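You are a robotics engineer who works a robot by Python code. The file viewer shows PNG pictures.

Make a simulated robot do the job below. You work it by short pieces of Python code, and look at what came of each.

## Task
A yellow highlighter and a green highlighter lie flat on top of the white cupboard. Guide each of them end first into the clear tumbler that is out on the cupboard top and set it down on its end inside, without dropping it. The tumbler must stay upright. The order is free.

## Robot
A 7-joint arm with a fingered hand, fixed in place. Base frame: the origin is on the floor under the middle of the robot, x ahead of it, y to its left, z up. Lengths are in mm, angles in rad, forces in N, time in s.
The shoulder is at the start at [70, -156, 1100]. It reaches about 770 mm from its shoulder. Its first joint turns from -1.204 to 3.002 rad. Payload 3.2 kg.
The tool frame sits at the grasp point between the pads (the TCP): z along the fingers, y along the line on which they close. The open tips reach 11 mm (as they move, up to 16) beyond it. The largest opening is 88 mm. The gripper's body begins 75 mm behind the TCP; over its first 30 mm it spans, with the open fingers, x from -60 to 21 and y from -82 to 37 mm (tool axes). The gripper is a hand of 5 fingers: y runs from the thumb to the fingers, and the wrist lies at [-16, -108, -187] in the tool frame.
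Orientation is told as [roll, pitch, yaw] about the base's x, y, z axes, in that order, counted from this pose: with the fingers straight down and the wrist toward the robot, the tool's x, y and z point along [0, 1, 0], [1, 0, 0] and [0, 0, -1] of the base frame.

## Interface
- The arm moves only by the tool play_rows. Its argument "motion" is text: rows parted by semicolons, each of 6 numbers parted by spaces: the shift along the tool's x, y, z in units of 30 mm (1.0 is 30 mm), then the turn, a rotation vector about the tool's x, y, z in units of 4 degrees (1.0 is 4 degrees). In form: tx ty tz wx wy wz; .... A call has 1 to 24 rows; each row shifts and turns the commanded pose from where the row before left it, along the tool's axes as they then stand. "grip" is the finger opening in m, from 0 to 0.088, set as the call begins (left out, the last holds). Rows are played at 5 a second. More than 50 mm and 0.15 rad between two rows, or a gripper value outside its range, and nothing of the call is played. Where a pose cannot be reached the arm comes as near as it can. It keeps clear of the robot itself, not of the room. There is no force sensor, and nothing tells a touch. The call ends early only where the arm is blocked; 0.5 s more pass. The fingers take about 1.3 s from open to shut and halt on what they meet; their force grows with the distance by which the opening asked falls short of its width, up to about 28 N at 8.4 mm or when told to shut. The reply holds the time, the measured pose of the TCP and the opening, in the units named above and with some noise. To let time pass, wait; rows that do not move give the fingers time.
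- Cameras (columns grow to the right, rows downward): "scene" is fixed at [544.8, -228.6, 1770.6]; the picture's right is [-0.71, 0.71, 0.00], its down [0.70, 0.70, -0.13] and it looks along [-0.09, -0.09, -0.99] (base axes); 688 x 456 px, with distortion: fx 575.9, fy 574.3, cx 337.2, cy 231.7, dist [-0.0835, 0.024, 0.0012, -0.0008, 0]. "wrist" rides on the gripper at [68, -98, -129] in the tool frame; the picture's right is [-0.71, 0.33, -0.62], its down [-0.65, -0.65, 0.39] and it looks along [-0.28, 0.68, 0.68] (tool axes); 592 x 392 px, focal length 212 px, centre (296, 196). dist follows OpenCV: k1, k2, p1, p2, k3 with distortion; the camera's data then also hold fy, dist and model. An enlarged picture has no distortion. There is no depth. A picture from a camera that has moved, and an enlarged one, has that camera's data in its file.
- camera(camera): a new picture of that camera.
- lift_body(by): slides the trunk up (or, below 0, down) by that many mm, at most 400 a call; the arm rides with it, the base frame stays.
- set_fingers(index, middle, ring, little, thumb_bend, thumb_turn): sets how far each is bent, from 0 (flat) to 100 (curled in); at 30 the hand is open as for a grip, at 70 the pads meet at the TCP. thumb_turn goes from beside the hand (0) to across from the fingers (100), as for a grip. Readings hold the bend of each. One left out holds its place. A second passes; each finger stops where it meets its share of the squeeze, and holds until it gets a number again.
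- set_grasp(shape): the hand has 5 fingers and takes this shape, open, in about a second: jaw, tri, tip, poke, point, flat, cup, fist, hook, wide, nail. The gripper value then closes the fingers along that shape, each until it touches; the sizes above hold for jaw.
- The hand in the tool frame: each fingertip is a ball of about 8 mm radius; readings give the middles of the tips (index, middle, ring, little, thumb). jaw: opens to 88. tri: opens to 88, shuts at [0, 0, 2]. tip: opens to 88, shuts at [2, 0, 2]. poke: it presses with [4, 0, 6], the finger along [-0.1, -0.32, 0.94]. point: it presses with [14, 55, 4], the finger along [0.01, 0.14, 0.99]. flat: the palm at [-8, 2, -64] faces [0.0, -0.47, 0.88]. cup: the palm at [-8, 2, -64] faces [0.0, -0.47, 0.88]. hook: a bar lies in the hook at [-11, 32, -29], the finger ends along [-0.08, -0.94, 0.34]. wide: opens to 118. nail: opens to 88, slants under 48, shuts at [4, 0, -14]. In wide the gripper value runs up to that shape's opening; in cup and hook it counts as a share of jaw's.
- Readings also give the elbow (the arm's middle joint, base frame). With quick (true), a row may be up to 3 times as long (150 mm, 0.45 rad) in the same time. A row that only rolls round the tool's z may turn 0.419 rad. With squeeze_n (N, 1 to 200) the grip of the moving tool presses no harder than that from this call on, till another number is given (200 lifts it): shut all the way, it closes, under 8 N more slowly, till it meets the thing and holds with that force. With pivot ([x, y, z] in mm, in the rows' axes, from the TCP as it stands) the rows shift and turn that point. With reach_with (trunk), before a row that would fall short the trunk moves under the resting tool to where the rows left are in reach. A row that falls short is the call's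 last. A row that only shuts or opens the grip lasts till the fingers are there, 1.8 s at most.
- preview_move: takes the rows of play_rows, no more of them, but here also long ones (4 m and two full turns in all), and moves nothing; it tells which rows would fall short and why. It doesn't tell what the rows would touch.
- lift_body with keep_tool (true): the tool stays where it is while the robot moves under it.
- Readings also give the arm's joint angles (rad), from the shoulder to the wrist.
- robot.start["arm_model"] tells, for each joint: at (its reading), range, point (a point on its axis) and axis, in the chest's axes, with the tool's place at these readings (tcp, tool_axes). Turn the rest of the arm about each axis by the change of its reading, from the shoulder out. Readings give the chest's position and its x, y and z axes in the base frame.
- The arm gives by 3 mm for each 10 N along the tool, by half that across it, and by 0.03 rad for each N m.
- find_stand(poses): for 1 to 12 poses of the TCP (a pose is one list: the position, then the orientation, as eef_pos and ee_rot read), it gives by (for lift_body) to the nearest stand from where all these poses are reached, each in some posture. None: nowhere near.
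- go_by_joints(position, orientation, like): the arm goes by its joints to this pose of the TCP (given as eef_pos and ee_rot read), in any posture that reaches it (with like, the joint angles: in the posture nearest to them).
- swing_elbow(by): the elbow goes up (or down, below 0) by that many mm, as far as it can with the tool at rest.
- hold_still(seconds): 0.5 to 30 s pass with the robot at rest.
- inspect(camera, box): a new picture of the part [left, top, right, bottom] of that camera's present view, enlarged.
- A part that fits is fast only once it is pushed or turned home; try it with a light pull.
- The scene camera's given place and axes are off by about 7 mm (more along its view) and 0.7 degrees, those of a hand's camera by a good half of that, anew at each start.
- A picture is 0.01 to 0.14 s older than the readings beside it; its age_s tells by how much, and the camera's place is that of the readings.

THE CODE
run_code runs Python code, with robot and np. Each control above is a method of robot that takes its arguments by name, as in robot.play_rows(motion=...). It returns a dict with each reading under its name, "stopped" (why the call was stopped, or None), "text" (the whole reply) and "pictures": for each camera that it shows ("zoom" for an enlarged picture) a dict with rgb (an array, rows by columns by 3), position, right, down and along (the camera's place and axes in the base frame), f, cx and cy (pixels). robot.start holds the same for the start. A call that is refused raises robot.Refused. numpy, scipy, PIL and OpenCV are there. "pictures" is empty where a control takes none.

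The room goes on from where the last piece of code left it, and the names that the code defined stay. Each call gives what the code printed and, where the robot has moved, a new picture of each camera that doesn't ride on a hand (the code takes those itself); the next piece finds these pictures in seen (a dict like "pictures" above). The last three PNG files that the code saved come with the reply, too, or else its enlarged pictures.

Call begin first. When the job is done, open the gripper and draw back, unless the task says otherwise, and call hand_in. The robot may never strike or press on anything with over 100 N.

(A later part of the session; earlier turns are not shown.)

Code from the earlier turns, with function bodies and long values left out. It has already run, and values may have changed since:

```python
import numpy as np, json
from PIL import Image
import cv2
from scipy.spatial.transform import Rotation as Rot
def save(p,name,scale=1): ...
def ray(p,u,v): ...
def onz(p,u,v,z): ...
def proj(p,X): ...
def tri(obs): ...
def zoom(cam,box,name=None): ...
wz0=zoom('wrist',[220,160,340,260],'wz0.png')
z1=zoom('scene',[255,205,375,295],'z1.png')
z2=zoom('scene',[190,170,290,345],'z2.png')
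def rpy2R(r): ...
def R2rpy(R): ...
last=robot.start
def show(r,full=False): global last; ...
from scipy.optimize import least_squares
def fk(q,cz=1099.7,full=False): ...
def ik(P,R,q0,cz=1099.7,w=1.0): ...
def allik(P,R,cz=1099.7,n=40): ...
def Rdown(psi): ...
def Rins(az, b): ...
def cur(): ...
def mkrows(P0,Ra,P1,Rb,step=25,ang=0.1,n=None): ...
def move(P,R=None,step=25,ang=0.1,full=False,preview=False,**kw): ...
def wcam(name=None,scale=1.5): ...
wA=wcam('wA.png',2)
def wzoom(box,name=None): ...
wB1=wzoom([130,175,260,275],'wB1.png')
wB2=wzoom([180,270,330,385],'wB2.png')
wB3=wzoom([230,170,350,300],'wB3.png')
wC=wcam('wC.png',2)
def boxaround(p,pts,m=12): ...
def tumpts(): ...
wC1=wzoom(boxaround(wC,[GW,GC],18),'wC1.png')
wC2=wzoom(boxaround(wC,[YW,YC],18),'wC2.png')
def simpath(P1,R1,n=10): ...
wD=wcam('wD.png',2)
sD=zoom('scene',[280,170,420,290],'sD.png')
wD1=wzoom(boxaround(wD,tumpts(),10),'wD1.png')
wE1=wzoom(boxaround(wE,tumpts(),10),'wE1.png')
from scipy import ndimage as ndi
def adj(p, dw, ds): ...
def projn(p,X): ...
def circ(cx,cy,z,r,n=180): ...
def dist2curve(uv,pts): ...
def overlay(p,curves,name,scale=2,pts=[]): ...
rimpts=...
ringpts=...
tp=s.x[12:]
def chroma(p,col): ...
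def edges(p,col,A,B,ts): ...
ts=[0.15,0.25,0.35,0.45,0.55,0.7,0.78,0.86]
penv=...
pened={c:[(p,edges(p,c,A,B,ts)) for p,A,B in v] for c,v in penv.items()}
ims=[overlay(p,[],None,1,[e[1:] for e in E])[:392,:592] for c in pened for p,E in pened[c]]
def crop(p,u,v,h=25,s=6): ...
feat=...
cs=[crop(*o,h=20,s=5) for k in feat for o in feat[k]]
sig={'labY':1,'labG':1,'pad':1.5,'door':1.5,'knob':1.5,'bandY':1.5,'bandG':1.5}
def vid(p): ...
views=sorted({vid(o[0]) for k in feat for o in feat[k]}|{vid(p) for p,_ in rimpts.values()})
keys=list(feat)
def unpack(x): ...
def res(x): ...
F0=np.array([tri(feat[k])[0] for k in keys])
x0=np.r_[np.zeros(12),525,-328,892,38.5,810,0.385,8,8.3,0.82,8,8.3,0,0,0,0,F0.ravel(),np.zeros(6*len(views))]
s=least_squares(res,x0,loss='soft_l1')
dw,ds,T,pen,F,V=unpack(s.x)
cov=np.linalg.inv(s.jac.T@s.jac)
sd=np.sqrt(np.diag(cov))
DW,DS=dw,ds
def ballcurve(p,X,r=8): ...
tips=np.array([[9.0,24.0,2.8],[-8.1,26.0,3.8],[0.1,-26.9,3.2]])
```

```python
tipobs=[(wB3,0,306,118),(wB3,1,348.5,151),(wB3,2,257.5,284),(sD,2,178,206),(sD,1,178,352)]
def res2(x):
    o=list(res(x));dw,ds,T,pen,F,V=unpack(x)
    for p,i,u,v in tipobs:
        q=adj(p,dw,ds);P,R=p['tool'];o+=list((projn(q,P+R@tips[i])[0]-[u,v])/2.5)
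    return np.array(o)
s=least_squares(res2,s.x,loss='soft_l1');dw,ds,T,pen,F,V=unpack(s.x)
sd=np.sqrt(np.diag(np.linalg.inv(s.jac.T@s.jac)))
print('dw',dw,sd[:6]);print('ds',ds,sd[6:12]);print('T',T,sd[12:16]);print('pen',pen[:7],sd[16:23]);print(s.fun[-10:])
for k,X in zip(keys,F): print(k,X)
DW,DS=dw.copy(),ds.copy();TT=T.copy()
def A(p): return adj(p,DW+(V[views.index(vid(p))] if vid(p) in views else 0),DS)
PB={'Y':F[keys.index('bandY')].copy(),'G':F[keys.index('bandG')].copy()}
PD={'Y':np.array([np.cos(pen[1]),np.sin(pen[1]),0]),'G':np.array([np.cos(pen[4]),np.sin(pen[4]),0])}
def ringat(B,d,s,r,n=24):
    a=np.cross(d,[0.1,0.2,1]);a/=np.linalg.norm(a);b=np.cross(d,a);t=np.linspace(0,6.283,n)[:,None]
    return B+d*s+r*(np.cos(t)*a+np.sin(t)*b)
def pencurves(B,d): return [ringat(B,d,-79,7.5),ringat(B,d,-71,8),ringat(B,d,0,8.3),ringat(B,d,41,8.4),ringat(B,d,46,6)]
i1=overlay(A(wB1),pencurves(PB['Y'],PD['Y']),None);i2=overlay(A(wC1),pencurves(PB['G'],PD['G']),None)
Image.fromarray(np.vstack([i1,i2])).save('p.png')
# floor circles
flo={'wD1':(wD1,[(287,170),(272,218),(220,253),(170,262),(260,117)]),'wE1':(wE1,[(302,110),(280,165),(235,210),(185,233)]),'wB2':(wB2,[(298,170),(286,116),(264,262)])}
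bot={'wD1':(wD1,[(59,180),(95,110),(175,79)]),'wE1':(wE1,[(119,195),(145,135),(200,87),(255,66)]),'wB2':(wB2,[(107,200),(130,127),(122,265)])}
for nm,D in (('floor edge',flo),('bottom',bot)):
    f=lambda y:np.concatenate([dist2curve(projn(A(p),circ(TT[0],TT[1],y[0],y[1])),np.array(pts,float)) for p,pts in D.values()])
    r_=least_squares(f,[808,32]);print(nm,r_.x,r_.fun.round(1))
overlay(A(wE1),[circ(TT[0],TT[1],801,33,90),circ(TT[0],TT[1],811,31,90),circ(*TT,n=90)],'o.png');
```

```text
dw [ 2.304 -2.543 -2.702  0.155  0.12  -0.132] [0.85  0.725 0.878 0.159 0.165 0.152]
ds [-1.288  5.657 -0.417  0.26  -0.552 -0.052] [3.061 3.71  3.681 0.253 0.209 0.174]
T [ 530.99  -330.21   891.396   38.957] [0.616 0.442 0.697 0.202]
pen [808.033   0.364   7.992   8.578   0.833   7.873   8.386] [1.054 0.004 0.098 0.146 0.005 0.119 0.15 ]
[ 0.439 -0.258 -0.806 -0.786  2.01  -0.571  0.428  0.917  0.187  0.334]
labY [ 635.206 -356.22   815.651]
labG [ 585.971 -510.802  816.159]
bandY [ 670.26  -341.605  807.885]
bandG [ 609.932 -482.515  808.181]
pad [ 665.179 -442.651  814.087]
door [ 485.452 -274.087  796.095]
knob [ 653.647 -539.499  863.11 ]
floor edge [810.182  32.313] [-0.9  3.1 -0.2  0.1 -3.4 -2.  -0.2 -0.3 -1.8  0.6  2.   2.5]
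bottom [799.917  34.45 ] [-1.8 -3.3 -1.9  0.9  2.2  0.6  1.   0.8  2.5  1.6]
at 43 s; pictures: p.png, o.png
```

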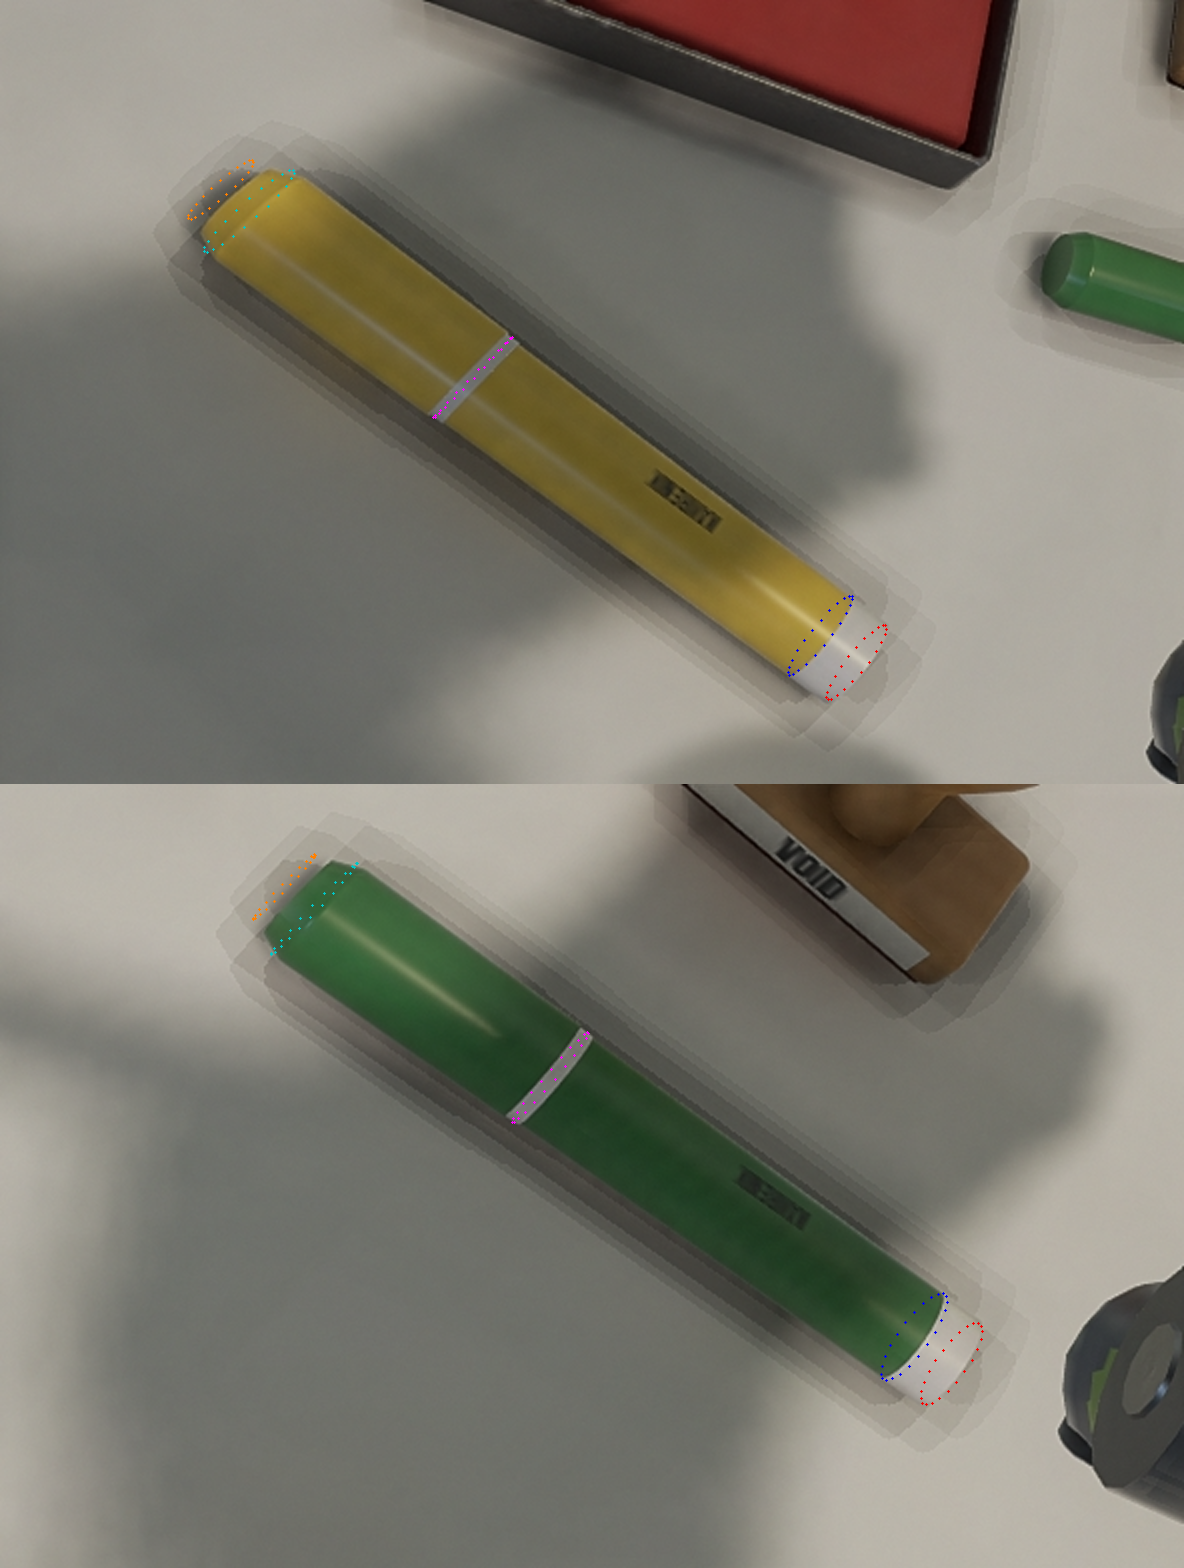

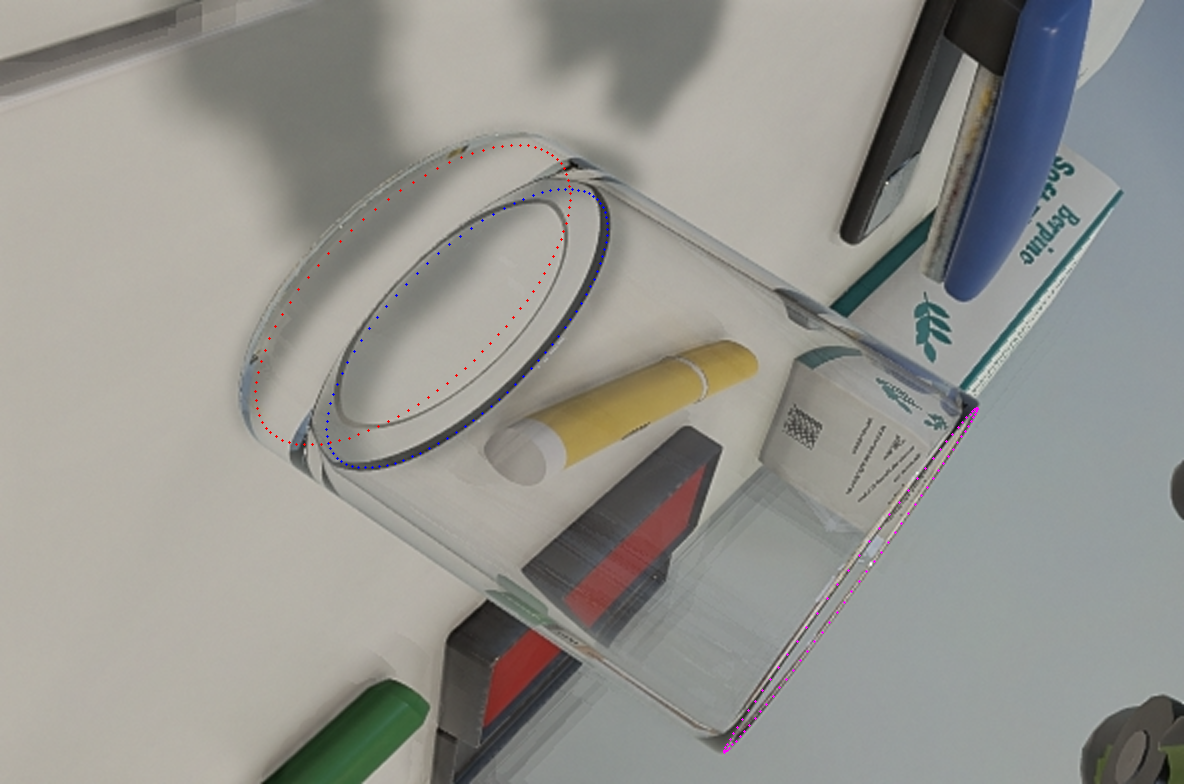

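```python
sE=zoom('scene',[310,170,450,290]); sE['tool']=cur()
def grasp_pose(c,g=19.5,z=811.5,tilt=0,roll=0):
    d=PD[c];R=np.c_[d,np.cross([0,0,-1.],d),[0,0,-1.]]
    R=R@Rot.from_euler('yx',np.radians([tilt,roll])).as_matrix()
    C=PB[c]+d*(-79+g);C[2]=z-3
    return C-R@[0,0,3],R
Pg,Rg=grasp_pose('Y');print(Pg,R2rpy(Rg))
rim_t=(circ(TT[0],TT[1],892,40,60)-Pg)@Rg
for n,p in (('sE',sE),('sD',sD)):
    q=A(p);P,R=p['tool']
    overlay(q,[P+rim_t@R.T,P+np.array([[x,0,3] for x in range(-20,103,3)])@R.T],'o_'+n+'.png')
q=A(sD);P,R=sD['tool']
for uv in [(625,530),(680,345),(730,260),(765,200),(790,130),(860,65)]:
    o,d=ray(q,uv[0]/2,uv[1]/2);o=R.T@(o-P);d=R.T@d
    print(uv,[(o+d*(x-o[0])/d[0]).round() for x in (-30,-45,-60)])
```

```text
[ 614.663 -362.801  811.5  ] [ 0.     0.    -1.207]
(625, 530) [array([-30.,   4., -57.]), array([-45.,   6., -63.]), array([-60.,   7., -68.])]
(680, 345) [array([-30., -27., -70.]), array([-45., -24., -75.]), array([-60., -21., -80.])]
(730, 260) [array([-30., -40., -80.]), array([-45., -37., -85.]), array([-60., -34., -90.])]
(765, 200) [array([-30., -49., -87.]), array([-45., -46., -91.]), array([-60., -43., -96.])]
(790, 130) [array([-30., -60., -92.]), array([-45., -57., -97.]), array([ -60.,  -54., -101.])]
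(860, 65) [array([ -30.,  -69., -105.]), array([ -45.,  -66., -110.]), array([ -60.,  -62., -114.])]
at 43 s; pictures: o_sE.png, o_sD.png
```

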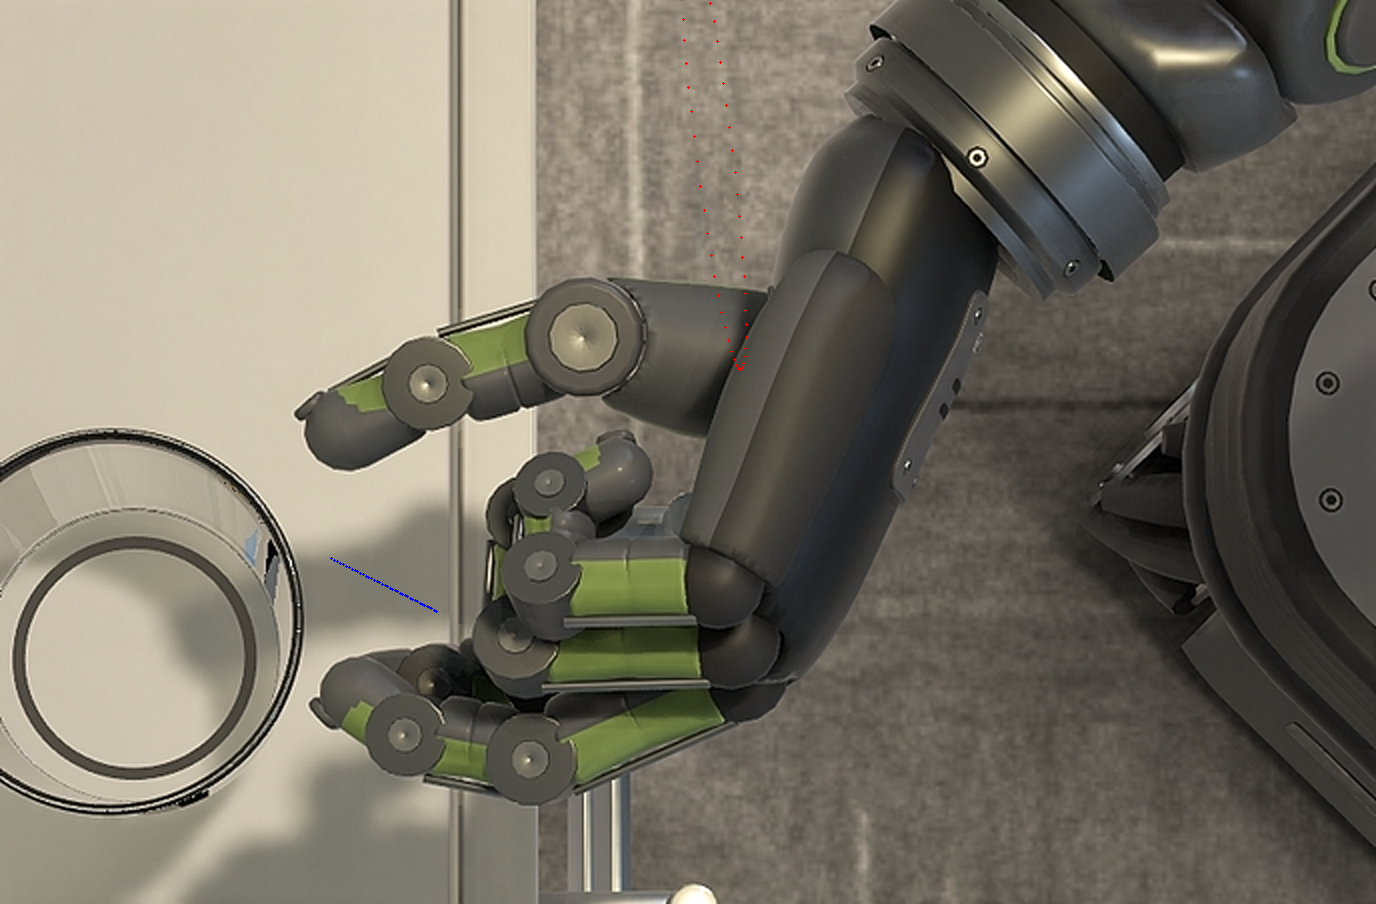

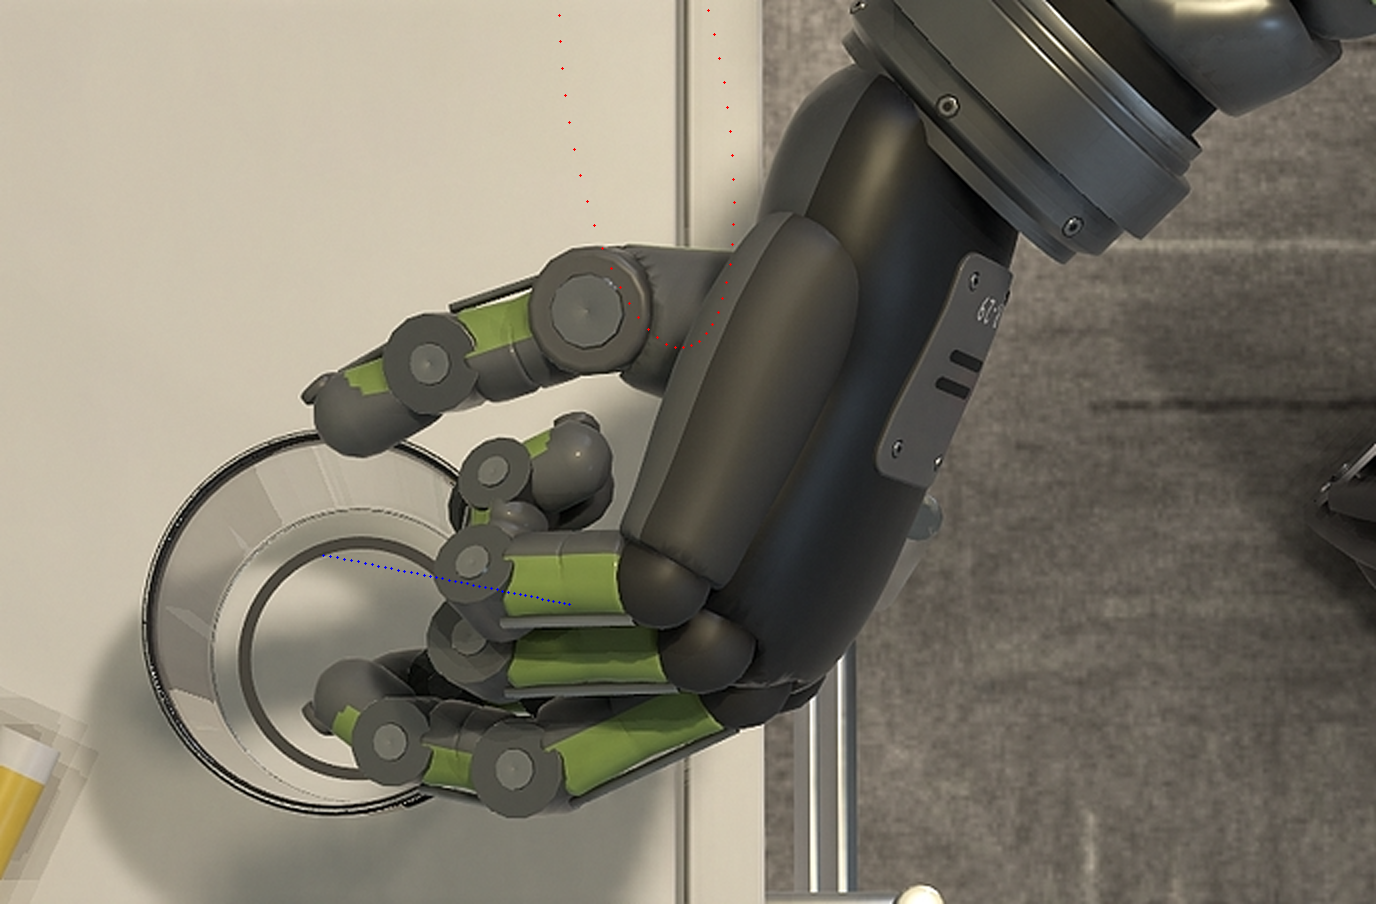

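```python
def clear_report(P,R):
    rt=(circ(TT[0],TT[1],892,40,120)-P)@R
    n=np.array([0,-0.47,0.88]);h=(rt-[-8,2,-61])@n
    dx=np.maximum(0,-61-rt[:,0]);print(' palm clearance',np.min(np.hypot(np.maximum(h,0),dx)).round(1))
    for nm,t in (('index',[9,16,1.8]),('middle',[-10,16,3.2]),('thumb',[0,-16,3.0]),('little',[-42,-7,-52]),('cam',[68,-98,-129]),('wrist',[-16,-108,-187])):
        X=P+R@t;print(' ',nm,X.round(1),'r',np.hypot(*(X[:2]-TT[:2])).round(1))
for tl,ro in ((0,0),(-8,0),(-8,-4),(-8,4)):
    Pg,Rg=grasp_pose('Y',tilt=tl,roll=ro);print(tl,ro,Pg);clear_report(Pg,Rg)
```

```text
0 0 [ 614.663 -362.801  811.5  ]
 palm clearance 0.0
  index [ 628.8 -374.5  809.7] r 107.4
  middle [ 611.  -381.3  808.3] r 95.0
  thumb [ 609.  -347.9  808.5] r 79.9
  little [ 572.9 -371.2  863.5] r 58.7
  cam [ 643.3 -247.   940.5] r 139.8
  wrist [ 561.2 -267.6  998.5] r 69.5
-8 0 [ 615.054 -362.653  811.471]
 palm clearance 1.8
  index [ 628.8 -374.5  808.4] r 107.4
  middle [ 611.1 -381.3  809.7] r 95.0
  thumb [ 609.  -347.9  808.5] r 79.9
  little [ 580.5 -368.3  868.8] r 62.5
  cam [ 659.8 -240.7  929.8] r 156.9
  wrist [ 586.1 -258.1  998.9] r 90.7
-8 -4 [ 614.98  -362.459  811.464]
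 palm clearance 0.0
  index [ 628.8 -374.5  809.6] r 107.4
  middle [ 611.  -381.2  810.8] r 94.9
  thumb [ 609.  -347.9  807.4] r 80.0
  little [ 579.  -364.4  868.2] r 58.9
  cam [ 656.9 -233.   922.6] r 159.1
  wrist [ 581.5 -245.9  990.9] r 98.2
-8 4 [ 615.127 -362.846  811.464]
 palm clearance 6.1
  index [ 628.8 -374.5  807.3] r 107.4
  middle [ 611.1 -381.3  808.6] r 95.0
  thumb [ 609.  -347.9  809.6] r 80.0
  little [ 582.  -372.3  869.2] r 66.1
  cam [ 662.9 -248.8  936.3] r 155.0
  wrist [ 590.9 -270.8 1005.9] r 84.4
at 43 s; pictures: none, as the robot has not moved
```

```python
Pg,Rg=grasp_pose('Y',g=20.5,tilt=-7,roll=5,z=813);clear_report(Pg,Rg)
move([520,-320,1000],Rins(-40,20))
move([570,-350,1000],Rg,preview=True)
move([570,-350,1000],Rg,ang=0.08,full=True)
show(robot.lift_body(by=-90,keep_tool=True),True)
move(Pg+[0,0,70],Rg,preview=True)
simpath(Pg,Rg,4)
```

```text
palm clearance 7.6
  index [ 629.8 -374.1  808.7] r 108.1
  middle [ 612.  -381.   809.6] r 95.6
  thumb [ 609.9 -347.6  811.4] r 80.8
  little [ 582.3 -373.3  870.1] r 67.0
  cam [ 662.7 -251.4  940.8] r 153.5
  wrist [ 590.  -274.8 1009.2] r 80.9
t 44.4 pos [520.6, -320.0, 1001.2] rot [-1.217, -0.001, 0.866] gap 34.2 stopped None
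  err [0.6 0.  1.2] [ 0.22  0.17 -0.38]
every row is in reach
fingertips at the last pose, as now bent (base frame): [[586.0, -370.0, 993.0], [570.0, -378.0, 994.0], [549.0, -359.0, 1050.0], [536.0, -362.0, 1057.0], [560.0, -326.0, 999.0]]
t 51.8 pos [570.9, -351.6, 1000.7] rot [-0.125, 0.085, -1.211] gap 34.2 stopped None
 bend [55.0, 53.0, 95.0, 97.0, 54.0, 100.0] 
 tips [[9.0, 24.0, 2.8], [-8.1, 26.0, 3.8], [-27.2, -3.8, -46.9], [-41.8, -7.3, -53.0], [0.1, -26.9, 3.2]] 
 q [2.168, 0.67, 0.581, 1.22, 1.639, 1.316, -1.599] elbow [251.7, -297.5, 1276.4] chest [0.4, -2.3, 1179.8]
  err [ 0.9 -1.6  0.7] [-0.18  0.1  -0.24]
t 53.8 pos [569.4, -351.7, 1001.0] rot [-0.124, 0.082, -1.207] gap 34.2 stopped None
 bend [55.0, 53.0, 95.0, 97.0, 54.0, 100.0] 
 tips [[9.0, 24.0, 2.8], [-8.1, 26.0, 3.8], [-27.2, -3.8, -46.9], [-41.8, -7.3, -53.0], [0.1, -26.9, 3.2]] 
 q [2.295, 0.644, 0.634, 1.129, 1.684, 1.478, -1.745] elbow [240.4, -292.4, 1210.5] chest [0.0, -1.4, 1090.6]
every row is in reach
fingertips at the last pose, as now bent (base frame): [[633.0, -381.0, 875.0], [617.0, -389.0, 876.0], [596.0, -370.0, 932.0], [583.0, -373.0, 939.0], [607.0, -337.0, 881.0]]
[ 2.18  0.64  0.63  1.09  1.68  1.38 -1.72] 0.0 elb [ 255. -289. 1192.] wr [ 555. -266. 1150.] cam [ 628. -243. 1081.] pen [ 680. -315.  938.]
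[ 2.05  0.6   0.63  1.01  1.68  1.3  -1.7 ] 0.0 elb [ 270. -282. 1169.] wr [ 567. -269. 1103.] cam [ 639. -246. 1035.] pen [ 692. -318.  891.]
[ 1.9   0.55  0.64  0.88  1.69  1.22 -1.7 ] 0.0 elb [ 286. -270. 1140.] wr [ 578. -272. 1056.] cam [ 651. -249.  988.] pen [ 704. -321.  844.]
[ 1.7   0.47  0.67  0.66  1.73  1.16 -1.76] 0.0 elb [ 301. -250. 1099.] wr [ 590. -275. 1009.] cam [ 663. -251.  941.] pen [ 715. -323.  797.]
at 54 s; pictures: scene
```

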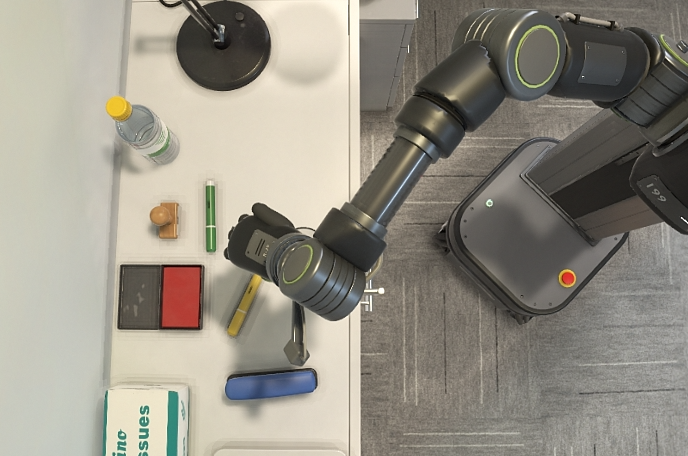

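```python
def settle(P,R,tol=0.9,n=3,**kw):
    for i in range(n):
        p,r=cur()
        if np.linalg.norm(p-P)<tol and np.linalg.norm(Rot.from_matrix(r@R.T).as_rotvec())<0.006: break
        move(P,R,**kw)
def Aw(p): return adj(p,DW,DS)
def tipcurves(q):
    P,R=cur();return [ballcurve(q,P+R@np.array(last['fingertips'][i])) for i in (0,1,4)]
move(Pg+[0,0,110],Rg,grip=0.032)
move(Pg+[0,0,35],Rg,step=12,full=True);settle(Pg+[0,0,35],Rg)
w=wcam();q=Aw(w)
wz=wzoom([190,160,370,340]);q=Aw(wz)
overlay(q,pencurves(PB['Y'],PD['Y'])+tipcurves(q)+[circ(*TT,n=90)],'o.png');save(w,'w.png',2)
```

```text
t 55.1 pos [616.2, -362.1, 921.0] rot [-0.121, 0.086, -1.211] gap 30.1 stopped None
  err [ 0.2  0.5 -2. ] [-0.04 -0.09 -0.26]
t 57.0 pos [615.5, -362.0, 848.2] rot [-0.121, 0.089, -1.203] gap 30.1 stopped None
 bend [57.0, 55.0, 95.0, 97.0, 56.0, 100.0] 
 tips [[9.3, 21.8, 3.4], [-9.7, 24.0, 2.7], [-27.9, -4.2, -47.5], [-41.8, -7.3, -53.0], [-0.7, -24.3, 2.1]] 
 q [1.815, 0.504, 0.674, 0.756, 1.714, 1.213, -1.752] elbow [294.2, -258.7, 1125.1] chest [0.4, -1.4, 1090.7]
  err [-0.5  0.6  0.2] [ 0.12 -0.03  0.2 ]
at 57 s; pictures: scene, o.png, w.png
```

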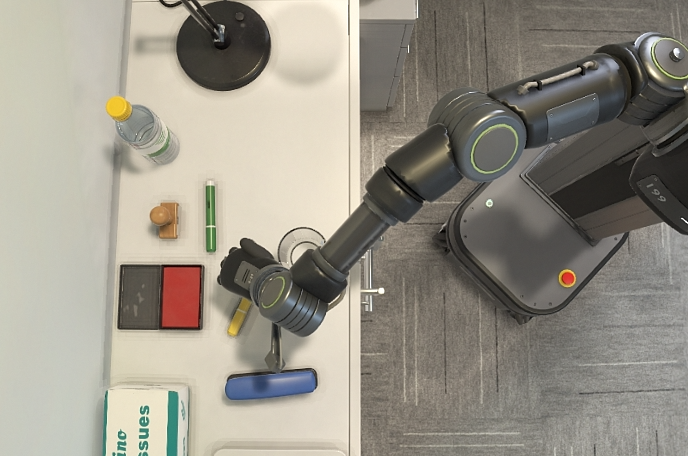

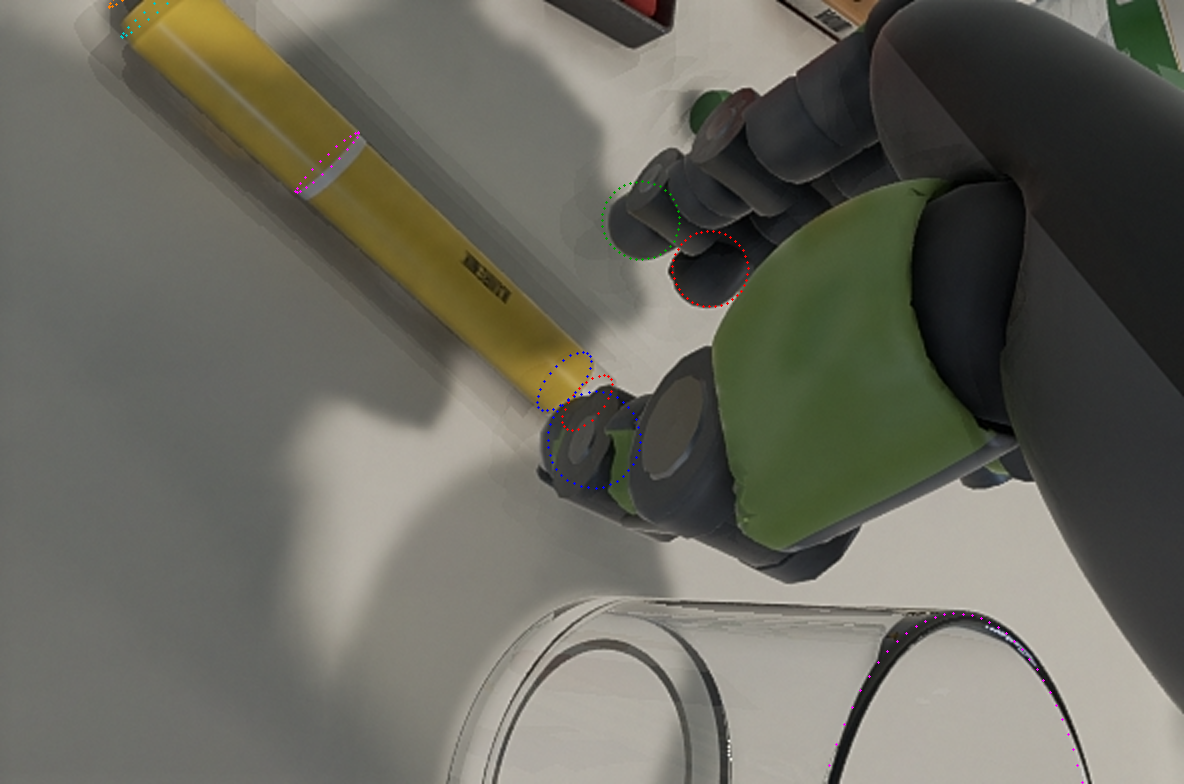

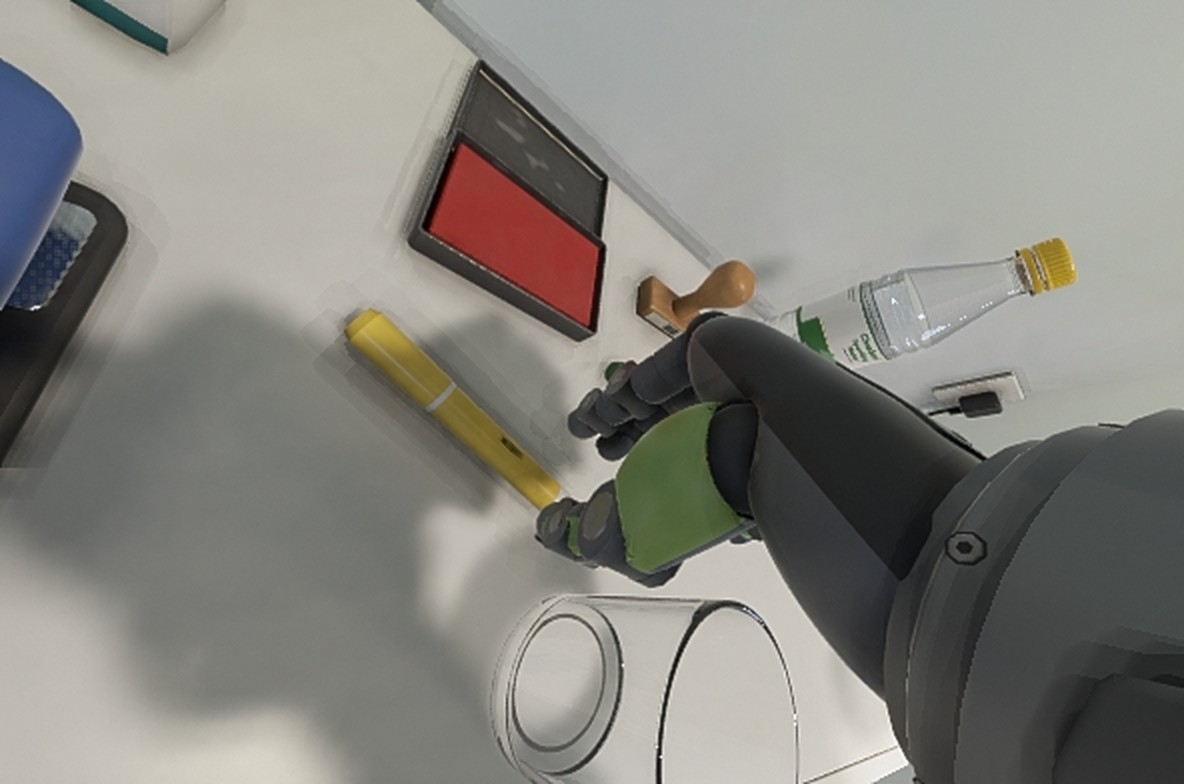

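```python
move(Pg+[0,0,18],Rg,step=6)
move(Pg+[0,0,6],Rg,step=4,full=True);settle(Pg+[0,0,6],Rg)
w=wcam();wz=wzoom([190,160,370,340]);q=Aw(wz)
overlay(q,pencurves(PB['Y'],PD['Y'])+tipcurves(q)+[circ(*TT,n=90)],'o.png')
overlay(Aw(w),[circ(*TT,n=90),circ(TT[0],TT[1],800,34.5,60)],'w.png')
sz=zoom('scene',[200,200,360,340]);overlay(Aw(sz),[circ(*TT,n=90)],'s.png',1.5);
```

```text
t 58.0 pos [617.1, -363.1, 832.5] rot [-0.12, 0.09, -1.202] gap 30.1 stopped None
  err [ 1.1 -0.5  1.5] [ 0.19 -0.06  0.25]
t 59.2 pos [616.1, -360.9, 818.3] rot [-0.12, 0.091, -1.21] gap 30.1 stopped None
 bend [57.0, 55.0, 95.0, 97.0, 56.0, 100.0] 
 tips [[9.3, 21.8, 3.4], [-9.7, 24.0, 2.7], [-27.9, -4.2, -47.5], [-41.8, -7.3, -53.0], [-0.7, -24.3, 2.1]] 
 q [1.731, 0.48, 0.681, 0.7, 1.719, 1.175, -1.737] elbow [298.8, -255.5, 1107.9] chest [0.4, -1.3, 1090.7]
  err [ 0.1  1.7 -0.7] [ 0.24 -0.04 -0.21]
t 59.8 pos [615.9, -365.2, 818.3] rot [-0.131, 0.09, -1.213] gap 30.1 stopped None
  err [-0.1 -2.6 -0.7] [-0.03  0.53 -0.32]
t 60.5 pos [614.8, -363.7, 819.1] rot [-0.119, 0.084, -1.202] gap 30.1 stopped None
  err [-1.2 -1.1  0.1] [-0.11 -0.24  0.25]
t 61.1 pos [619.2, -359.8, 819.0] rot [-0.119, 0.086, -1.202] gap 30.1 stopped None
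  err [3.2 2.8 0. ] [-0.   -0.2   0.25]
at 61 s; pictures: scene, o.png, w.png, s.png
```

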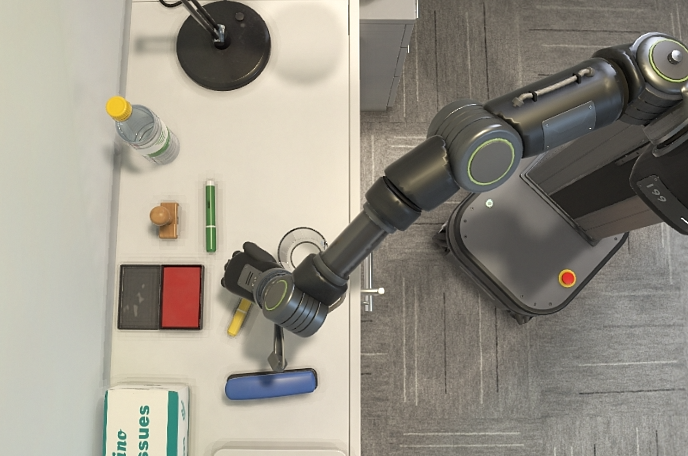

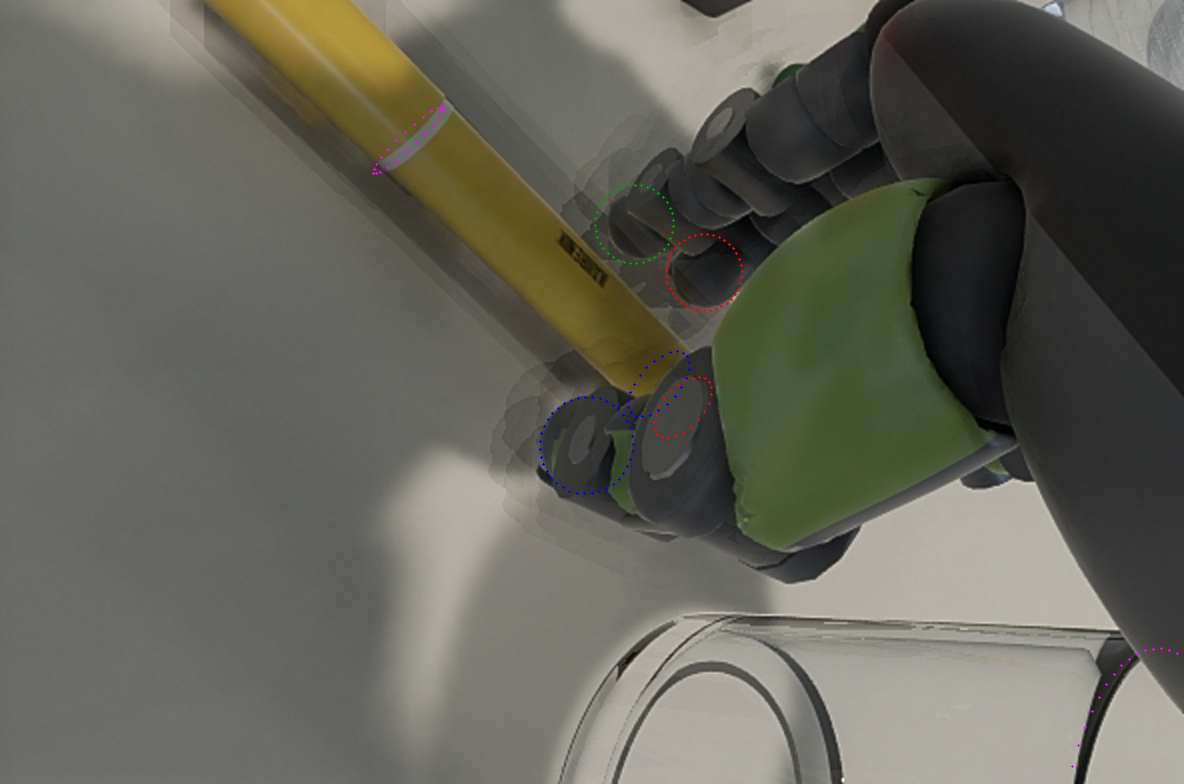

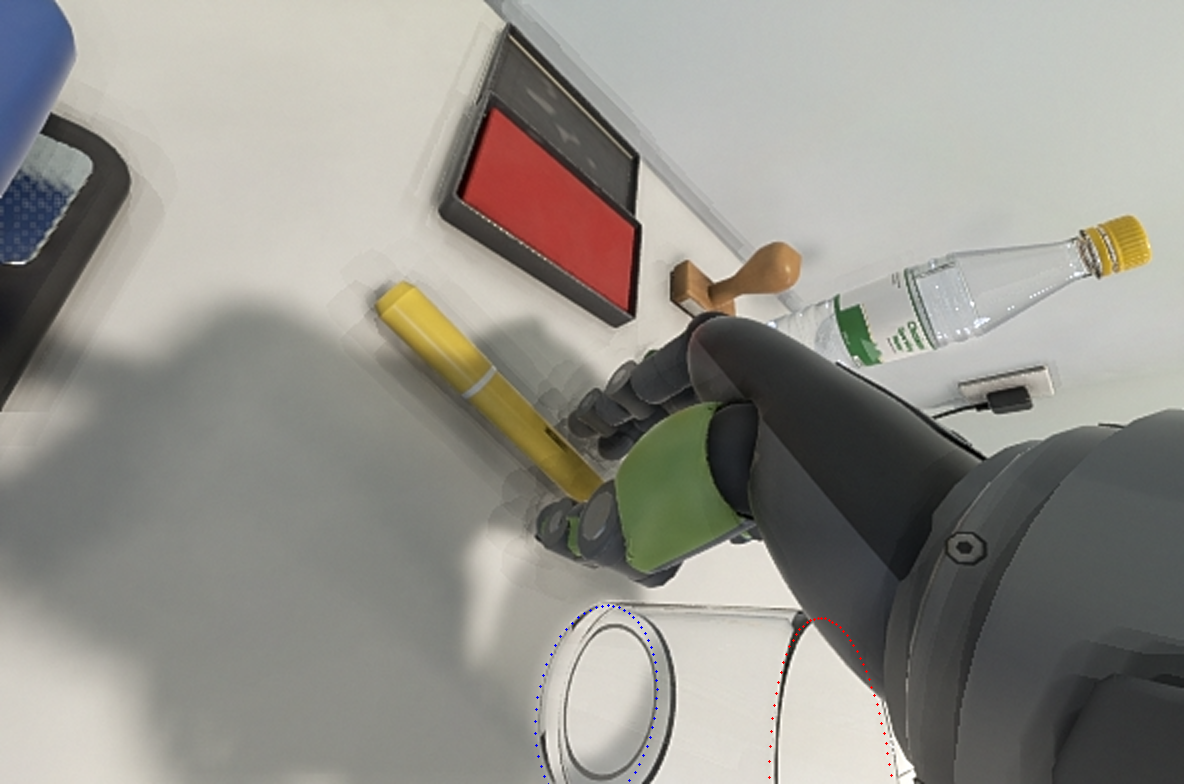

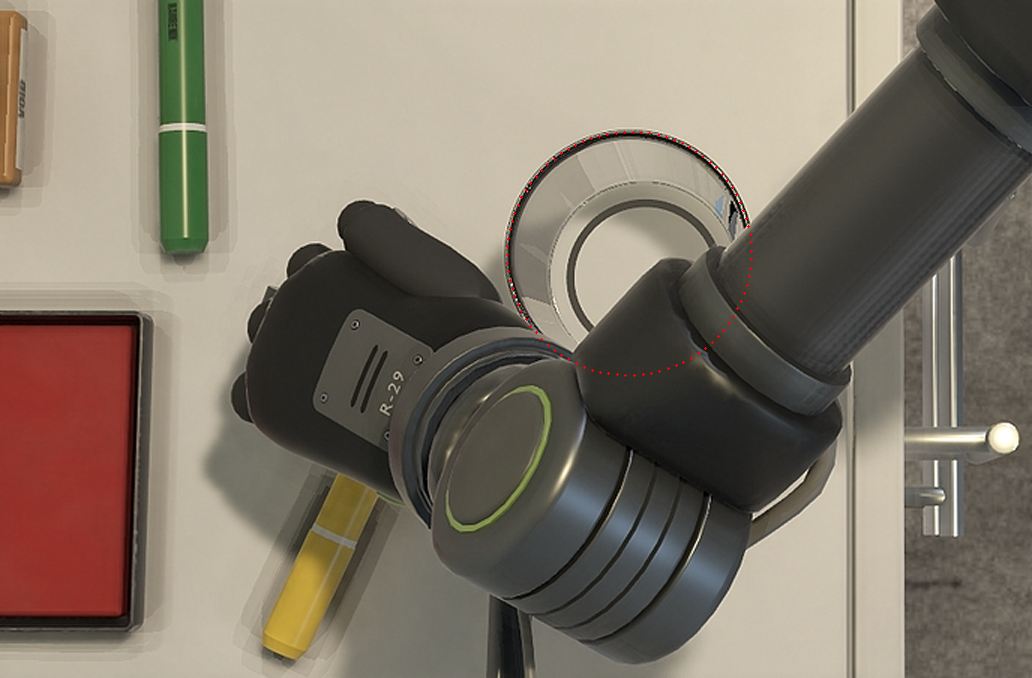

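```python
def shift(d,n=1,wait=0.5,**kw):
    P,R=cur();t=R.T@np.array(d,float)/30/n
    r=robot.play_rows(motion=';'.join(['%.4f %.4f %.4f 0 0 0'%tuple(t)]*n),**kw);show(r)
    if wait: show(robot.hold_still(seconds=wait))
    return r
show(robot.hold_still(seconds=0.7))
P,R=cur();print(P-Pg)
d=Pg-P;d[:2]*=0.6;d[2]=-3
shift(d,2);P,R=cur();print(P-Pg,last['fingertips'])
```

```text
t 61.8 pos [619.0, -359.9, 818.9] rot [-0.119, 0.084, -1.202] gap 30.1 stopped None
[2.968 2.657 5.934]
t 62.4 pos [617.0, -362.1, 816.3] rot [-0.119, 0.084, -1.202] gap 30.1 stopped None
t 62.9 pos [617.1, -362.5, 816.4] rot [-0.119, 0.084, -1.202] gap 30.1 stopped None
[1.068 0.057 3.434] [[9.3, 21.8, 3.4], [-9.7, 24.0, 2.7], [-27.9, -4.2, -47.5], [-41.8, -7.3, -53.0], [-0.7, -24.3, 2.1]]
at 63 s; pictures: scene
```

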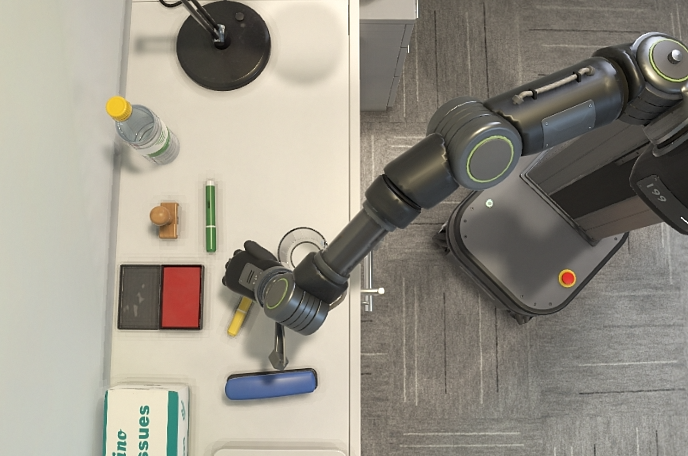

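```python
def tipsbase():
    P,R=cur();return np.array([P+R@np.array(last['fingertips'][i]) for i in (0,1,4)])
shift([-0.8,-0.2,-1.7],1,grip=0.025);print(last['fingertips'],'\n',tipsbase())
shift([0,0,-1.5],1);print(last['fingertips'],'\n',tipsbase())
wz=wzoom([210,170,350,300]);q=Aw(wz)
overlay(q,pencurves(PB['Y'],PD['Y'])+tipcurves(q),'o.png');
```

```text
t 63.6 pos [615.1, -362.5, 813.9] rot [-0.119, 0.084, -1.202] gap 24.8 stopped None
t 64.3 pos [615.1, -362.3, 814.0] rot [-0.119, 0.084, -1.202] gap 26.0 stopped None
[[9.6, 19.9, 3.5], [-9.1, 20.4, 2.2], [-27.7, -4.1, -47.8], [-41.7, -7.0, -53.0], [0.4, -21.3, 3.3]] 
 [[ 630.613 -377.149  807.732]
 [ 613.723 -384.526  811.188]
 [ 607.353 -342.24   812.475]]
t 65.0 pos [615.2, -361.6, 813.3] rot [-0.119, 0.083, -1.201] gap 26.0 stopped None
t 65.5 pos [614.8, -361.9, 813.4] rot [-0.119, 0.083, -1.201] gap 26.3 stopped None
[[9.9, 19.7, 2.6], [-9.1, 20.4, 2.2], [-27.7, -4.1, -47.8], [-41.7, -7.0, -53.0], [0.4, -21.3, 3.3]] 
 [[ 630.661 -376.473  808.023]
 [ 613.446 -384.13   810.608]
 [ 607.034 -341.849  811.853]]
at 66 s; pictures: scene, o.png
```

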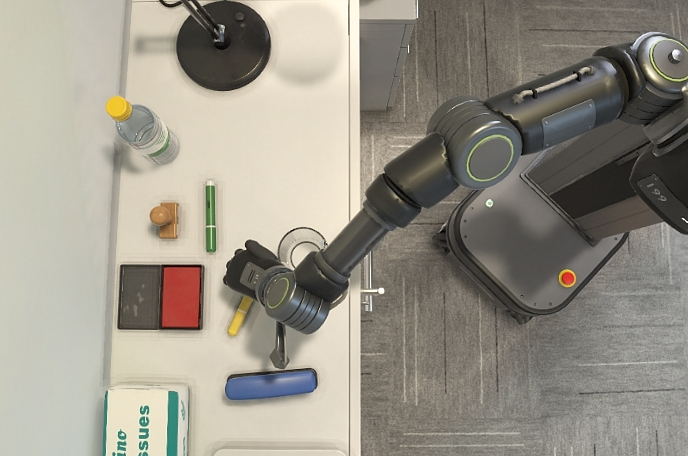

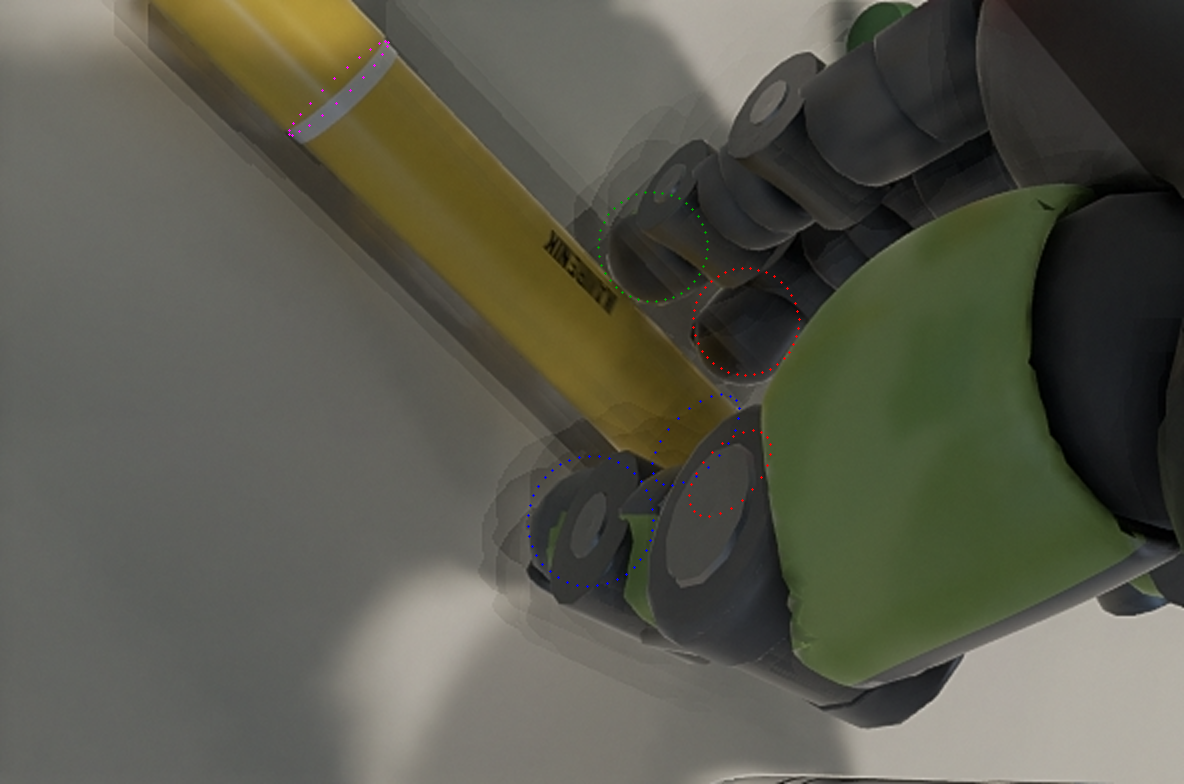

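```python
r=robot.play_rows(motion='0 0 0 0 0 0',grip=0.0,squeeze_n=7);show(r,True)
show(robot.hold_still(seconds=0.8),True);print(tipsbase())
wz=wzoom([170,130,350,300]);q=Aw(wz)
overlay(q,pencurves(PB['Y'],PD['Y'])+tipcurves(q),'o.png');
```

```text
t 66.7 pos [615.0, -361.0, 814.2] rot [-0.119, 0.086, -1.201] gap 12.7 stopped None
 bend [63.0, 63.0, 96.0, 97.0, 66.0, 100.0] 
 tips [[8.6, 15.8, 2.4], [-9.5, 14.1, 3.7], [-27.8, -3.8, -48.1], [-41.7, -7.0, -53.0], [0.8, -13.3, 2.6]] 
 q [1.735, 0.489, 0.674, 0.73, 1.705, 1.155, -1.717] elbow [296.9, -255.6, 1105.4] chest [-0.1, -1.0, 1090.7]
t 67.5 pos [614.9, -361.5, 813.0] rot [-0.117, 0.087, -1.203] gap 7.7 stopped None
 bend [63.0, 65.0, 100.0, 100.0, 67.0, 100.0] 
 tips [[8.6, 15.0, 1.6], [-8.9, 13.0, 3.9], [-28.0, -4.0, -52.8], [-42.1, -6.9, -57.7], [-0.2, -12.9, 3.8]] 
 q [1.735, 0.489, 0.674, 0.728, 1.705, 1.155, -1.717] elbow [296.9, -255.6, 1105.4] chest [0.0, -1.1, 1090.7]
[[ 627.988 -372.23   809.113]
 [ 610.795 -376.697  809.047]
 [ 609.563 -349.435  810.384]]
at 67 s; pictures: scene, o.png
```

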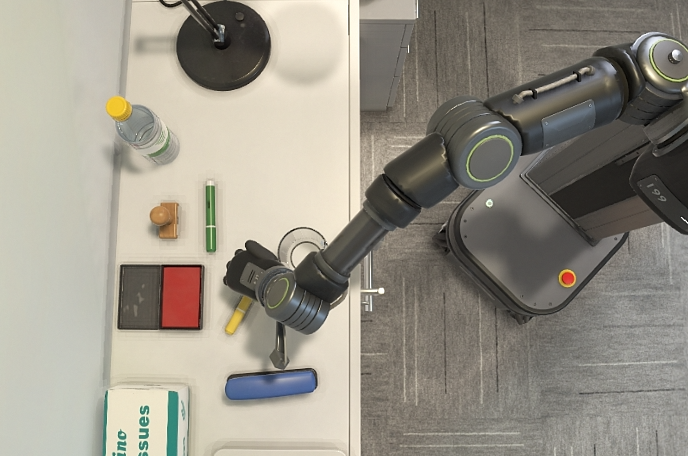

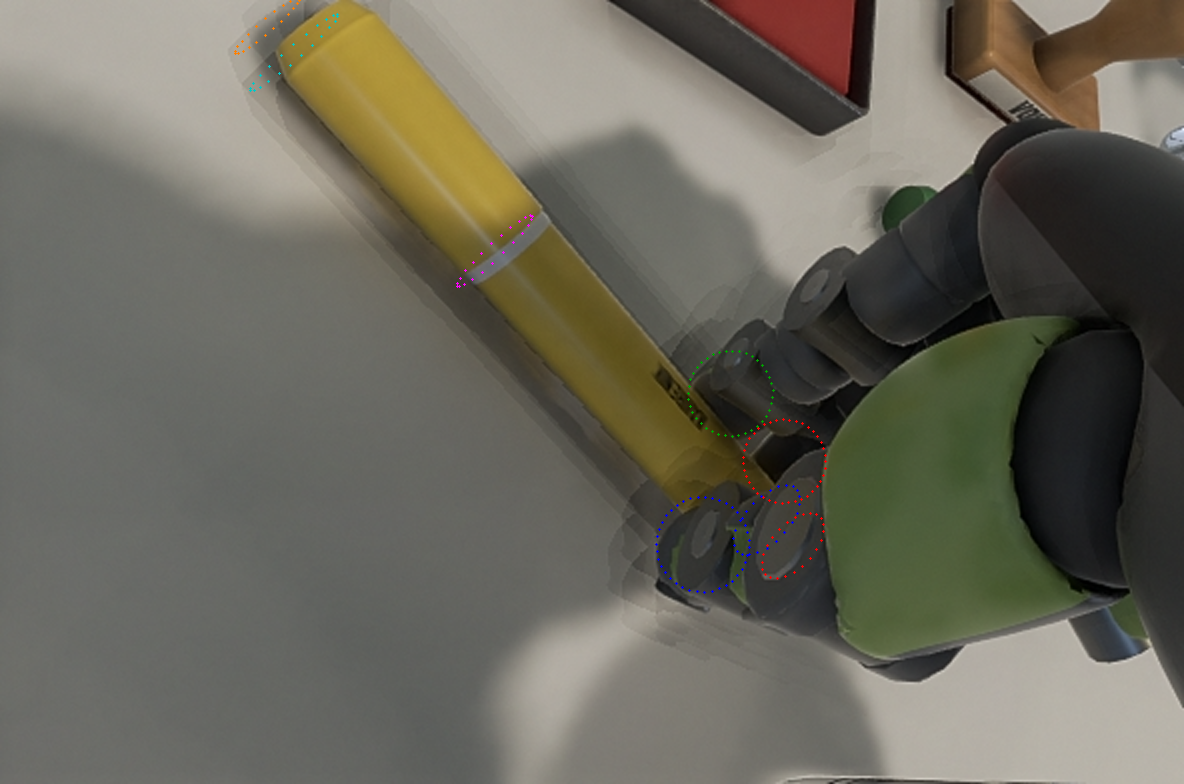

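```python
shift([0,0,24],4);print(last['fingertips'],last['bend'])
wz=wzoom([170,130,350,300]);q=Aw(wz)
overlay(q,tipcurves(q),'o.png');
sz=zoom('scene',[200,230,340,350],'s.png')
```

```text
t 68.8 pos [614.3, -359.9, 836.7] rot [-0.117, 0.087, -1.203] gap 8.1 stopped None
t 69.3 pos [614.3, -360.2, 836.8] rot [-0.117, 0.087, -1.203] gap 8.2 stopped None
[[9.0, 15.4, 1.7], [-8.9, 13.0, 3.9], [-28.1, -3.1, -55.0], [-41.7, -5.5, -58.7], [-0.2, -12.9, 3.8]] [63.0, 65.0, 100.0, 100.0, 67.0, 100.0]
at 69 s; pictures: scene, o.png, s.png
```

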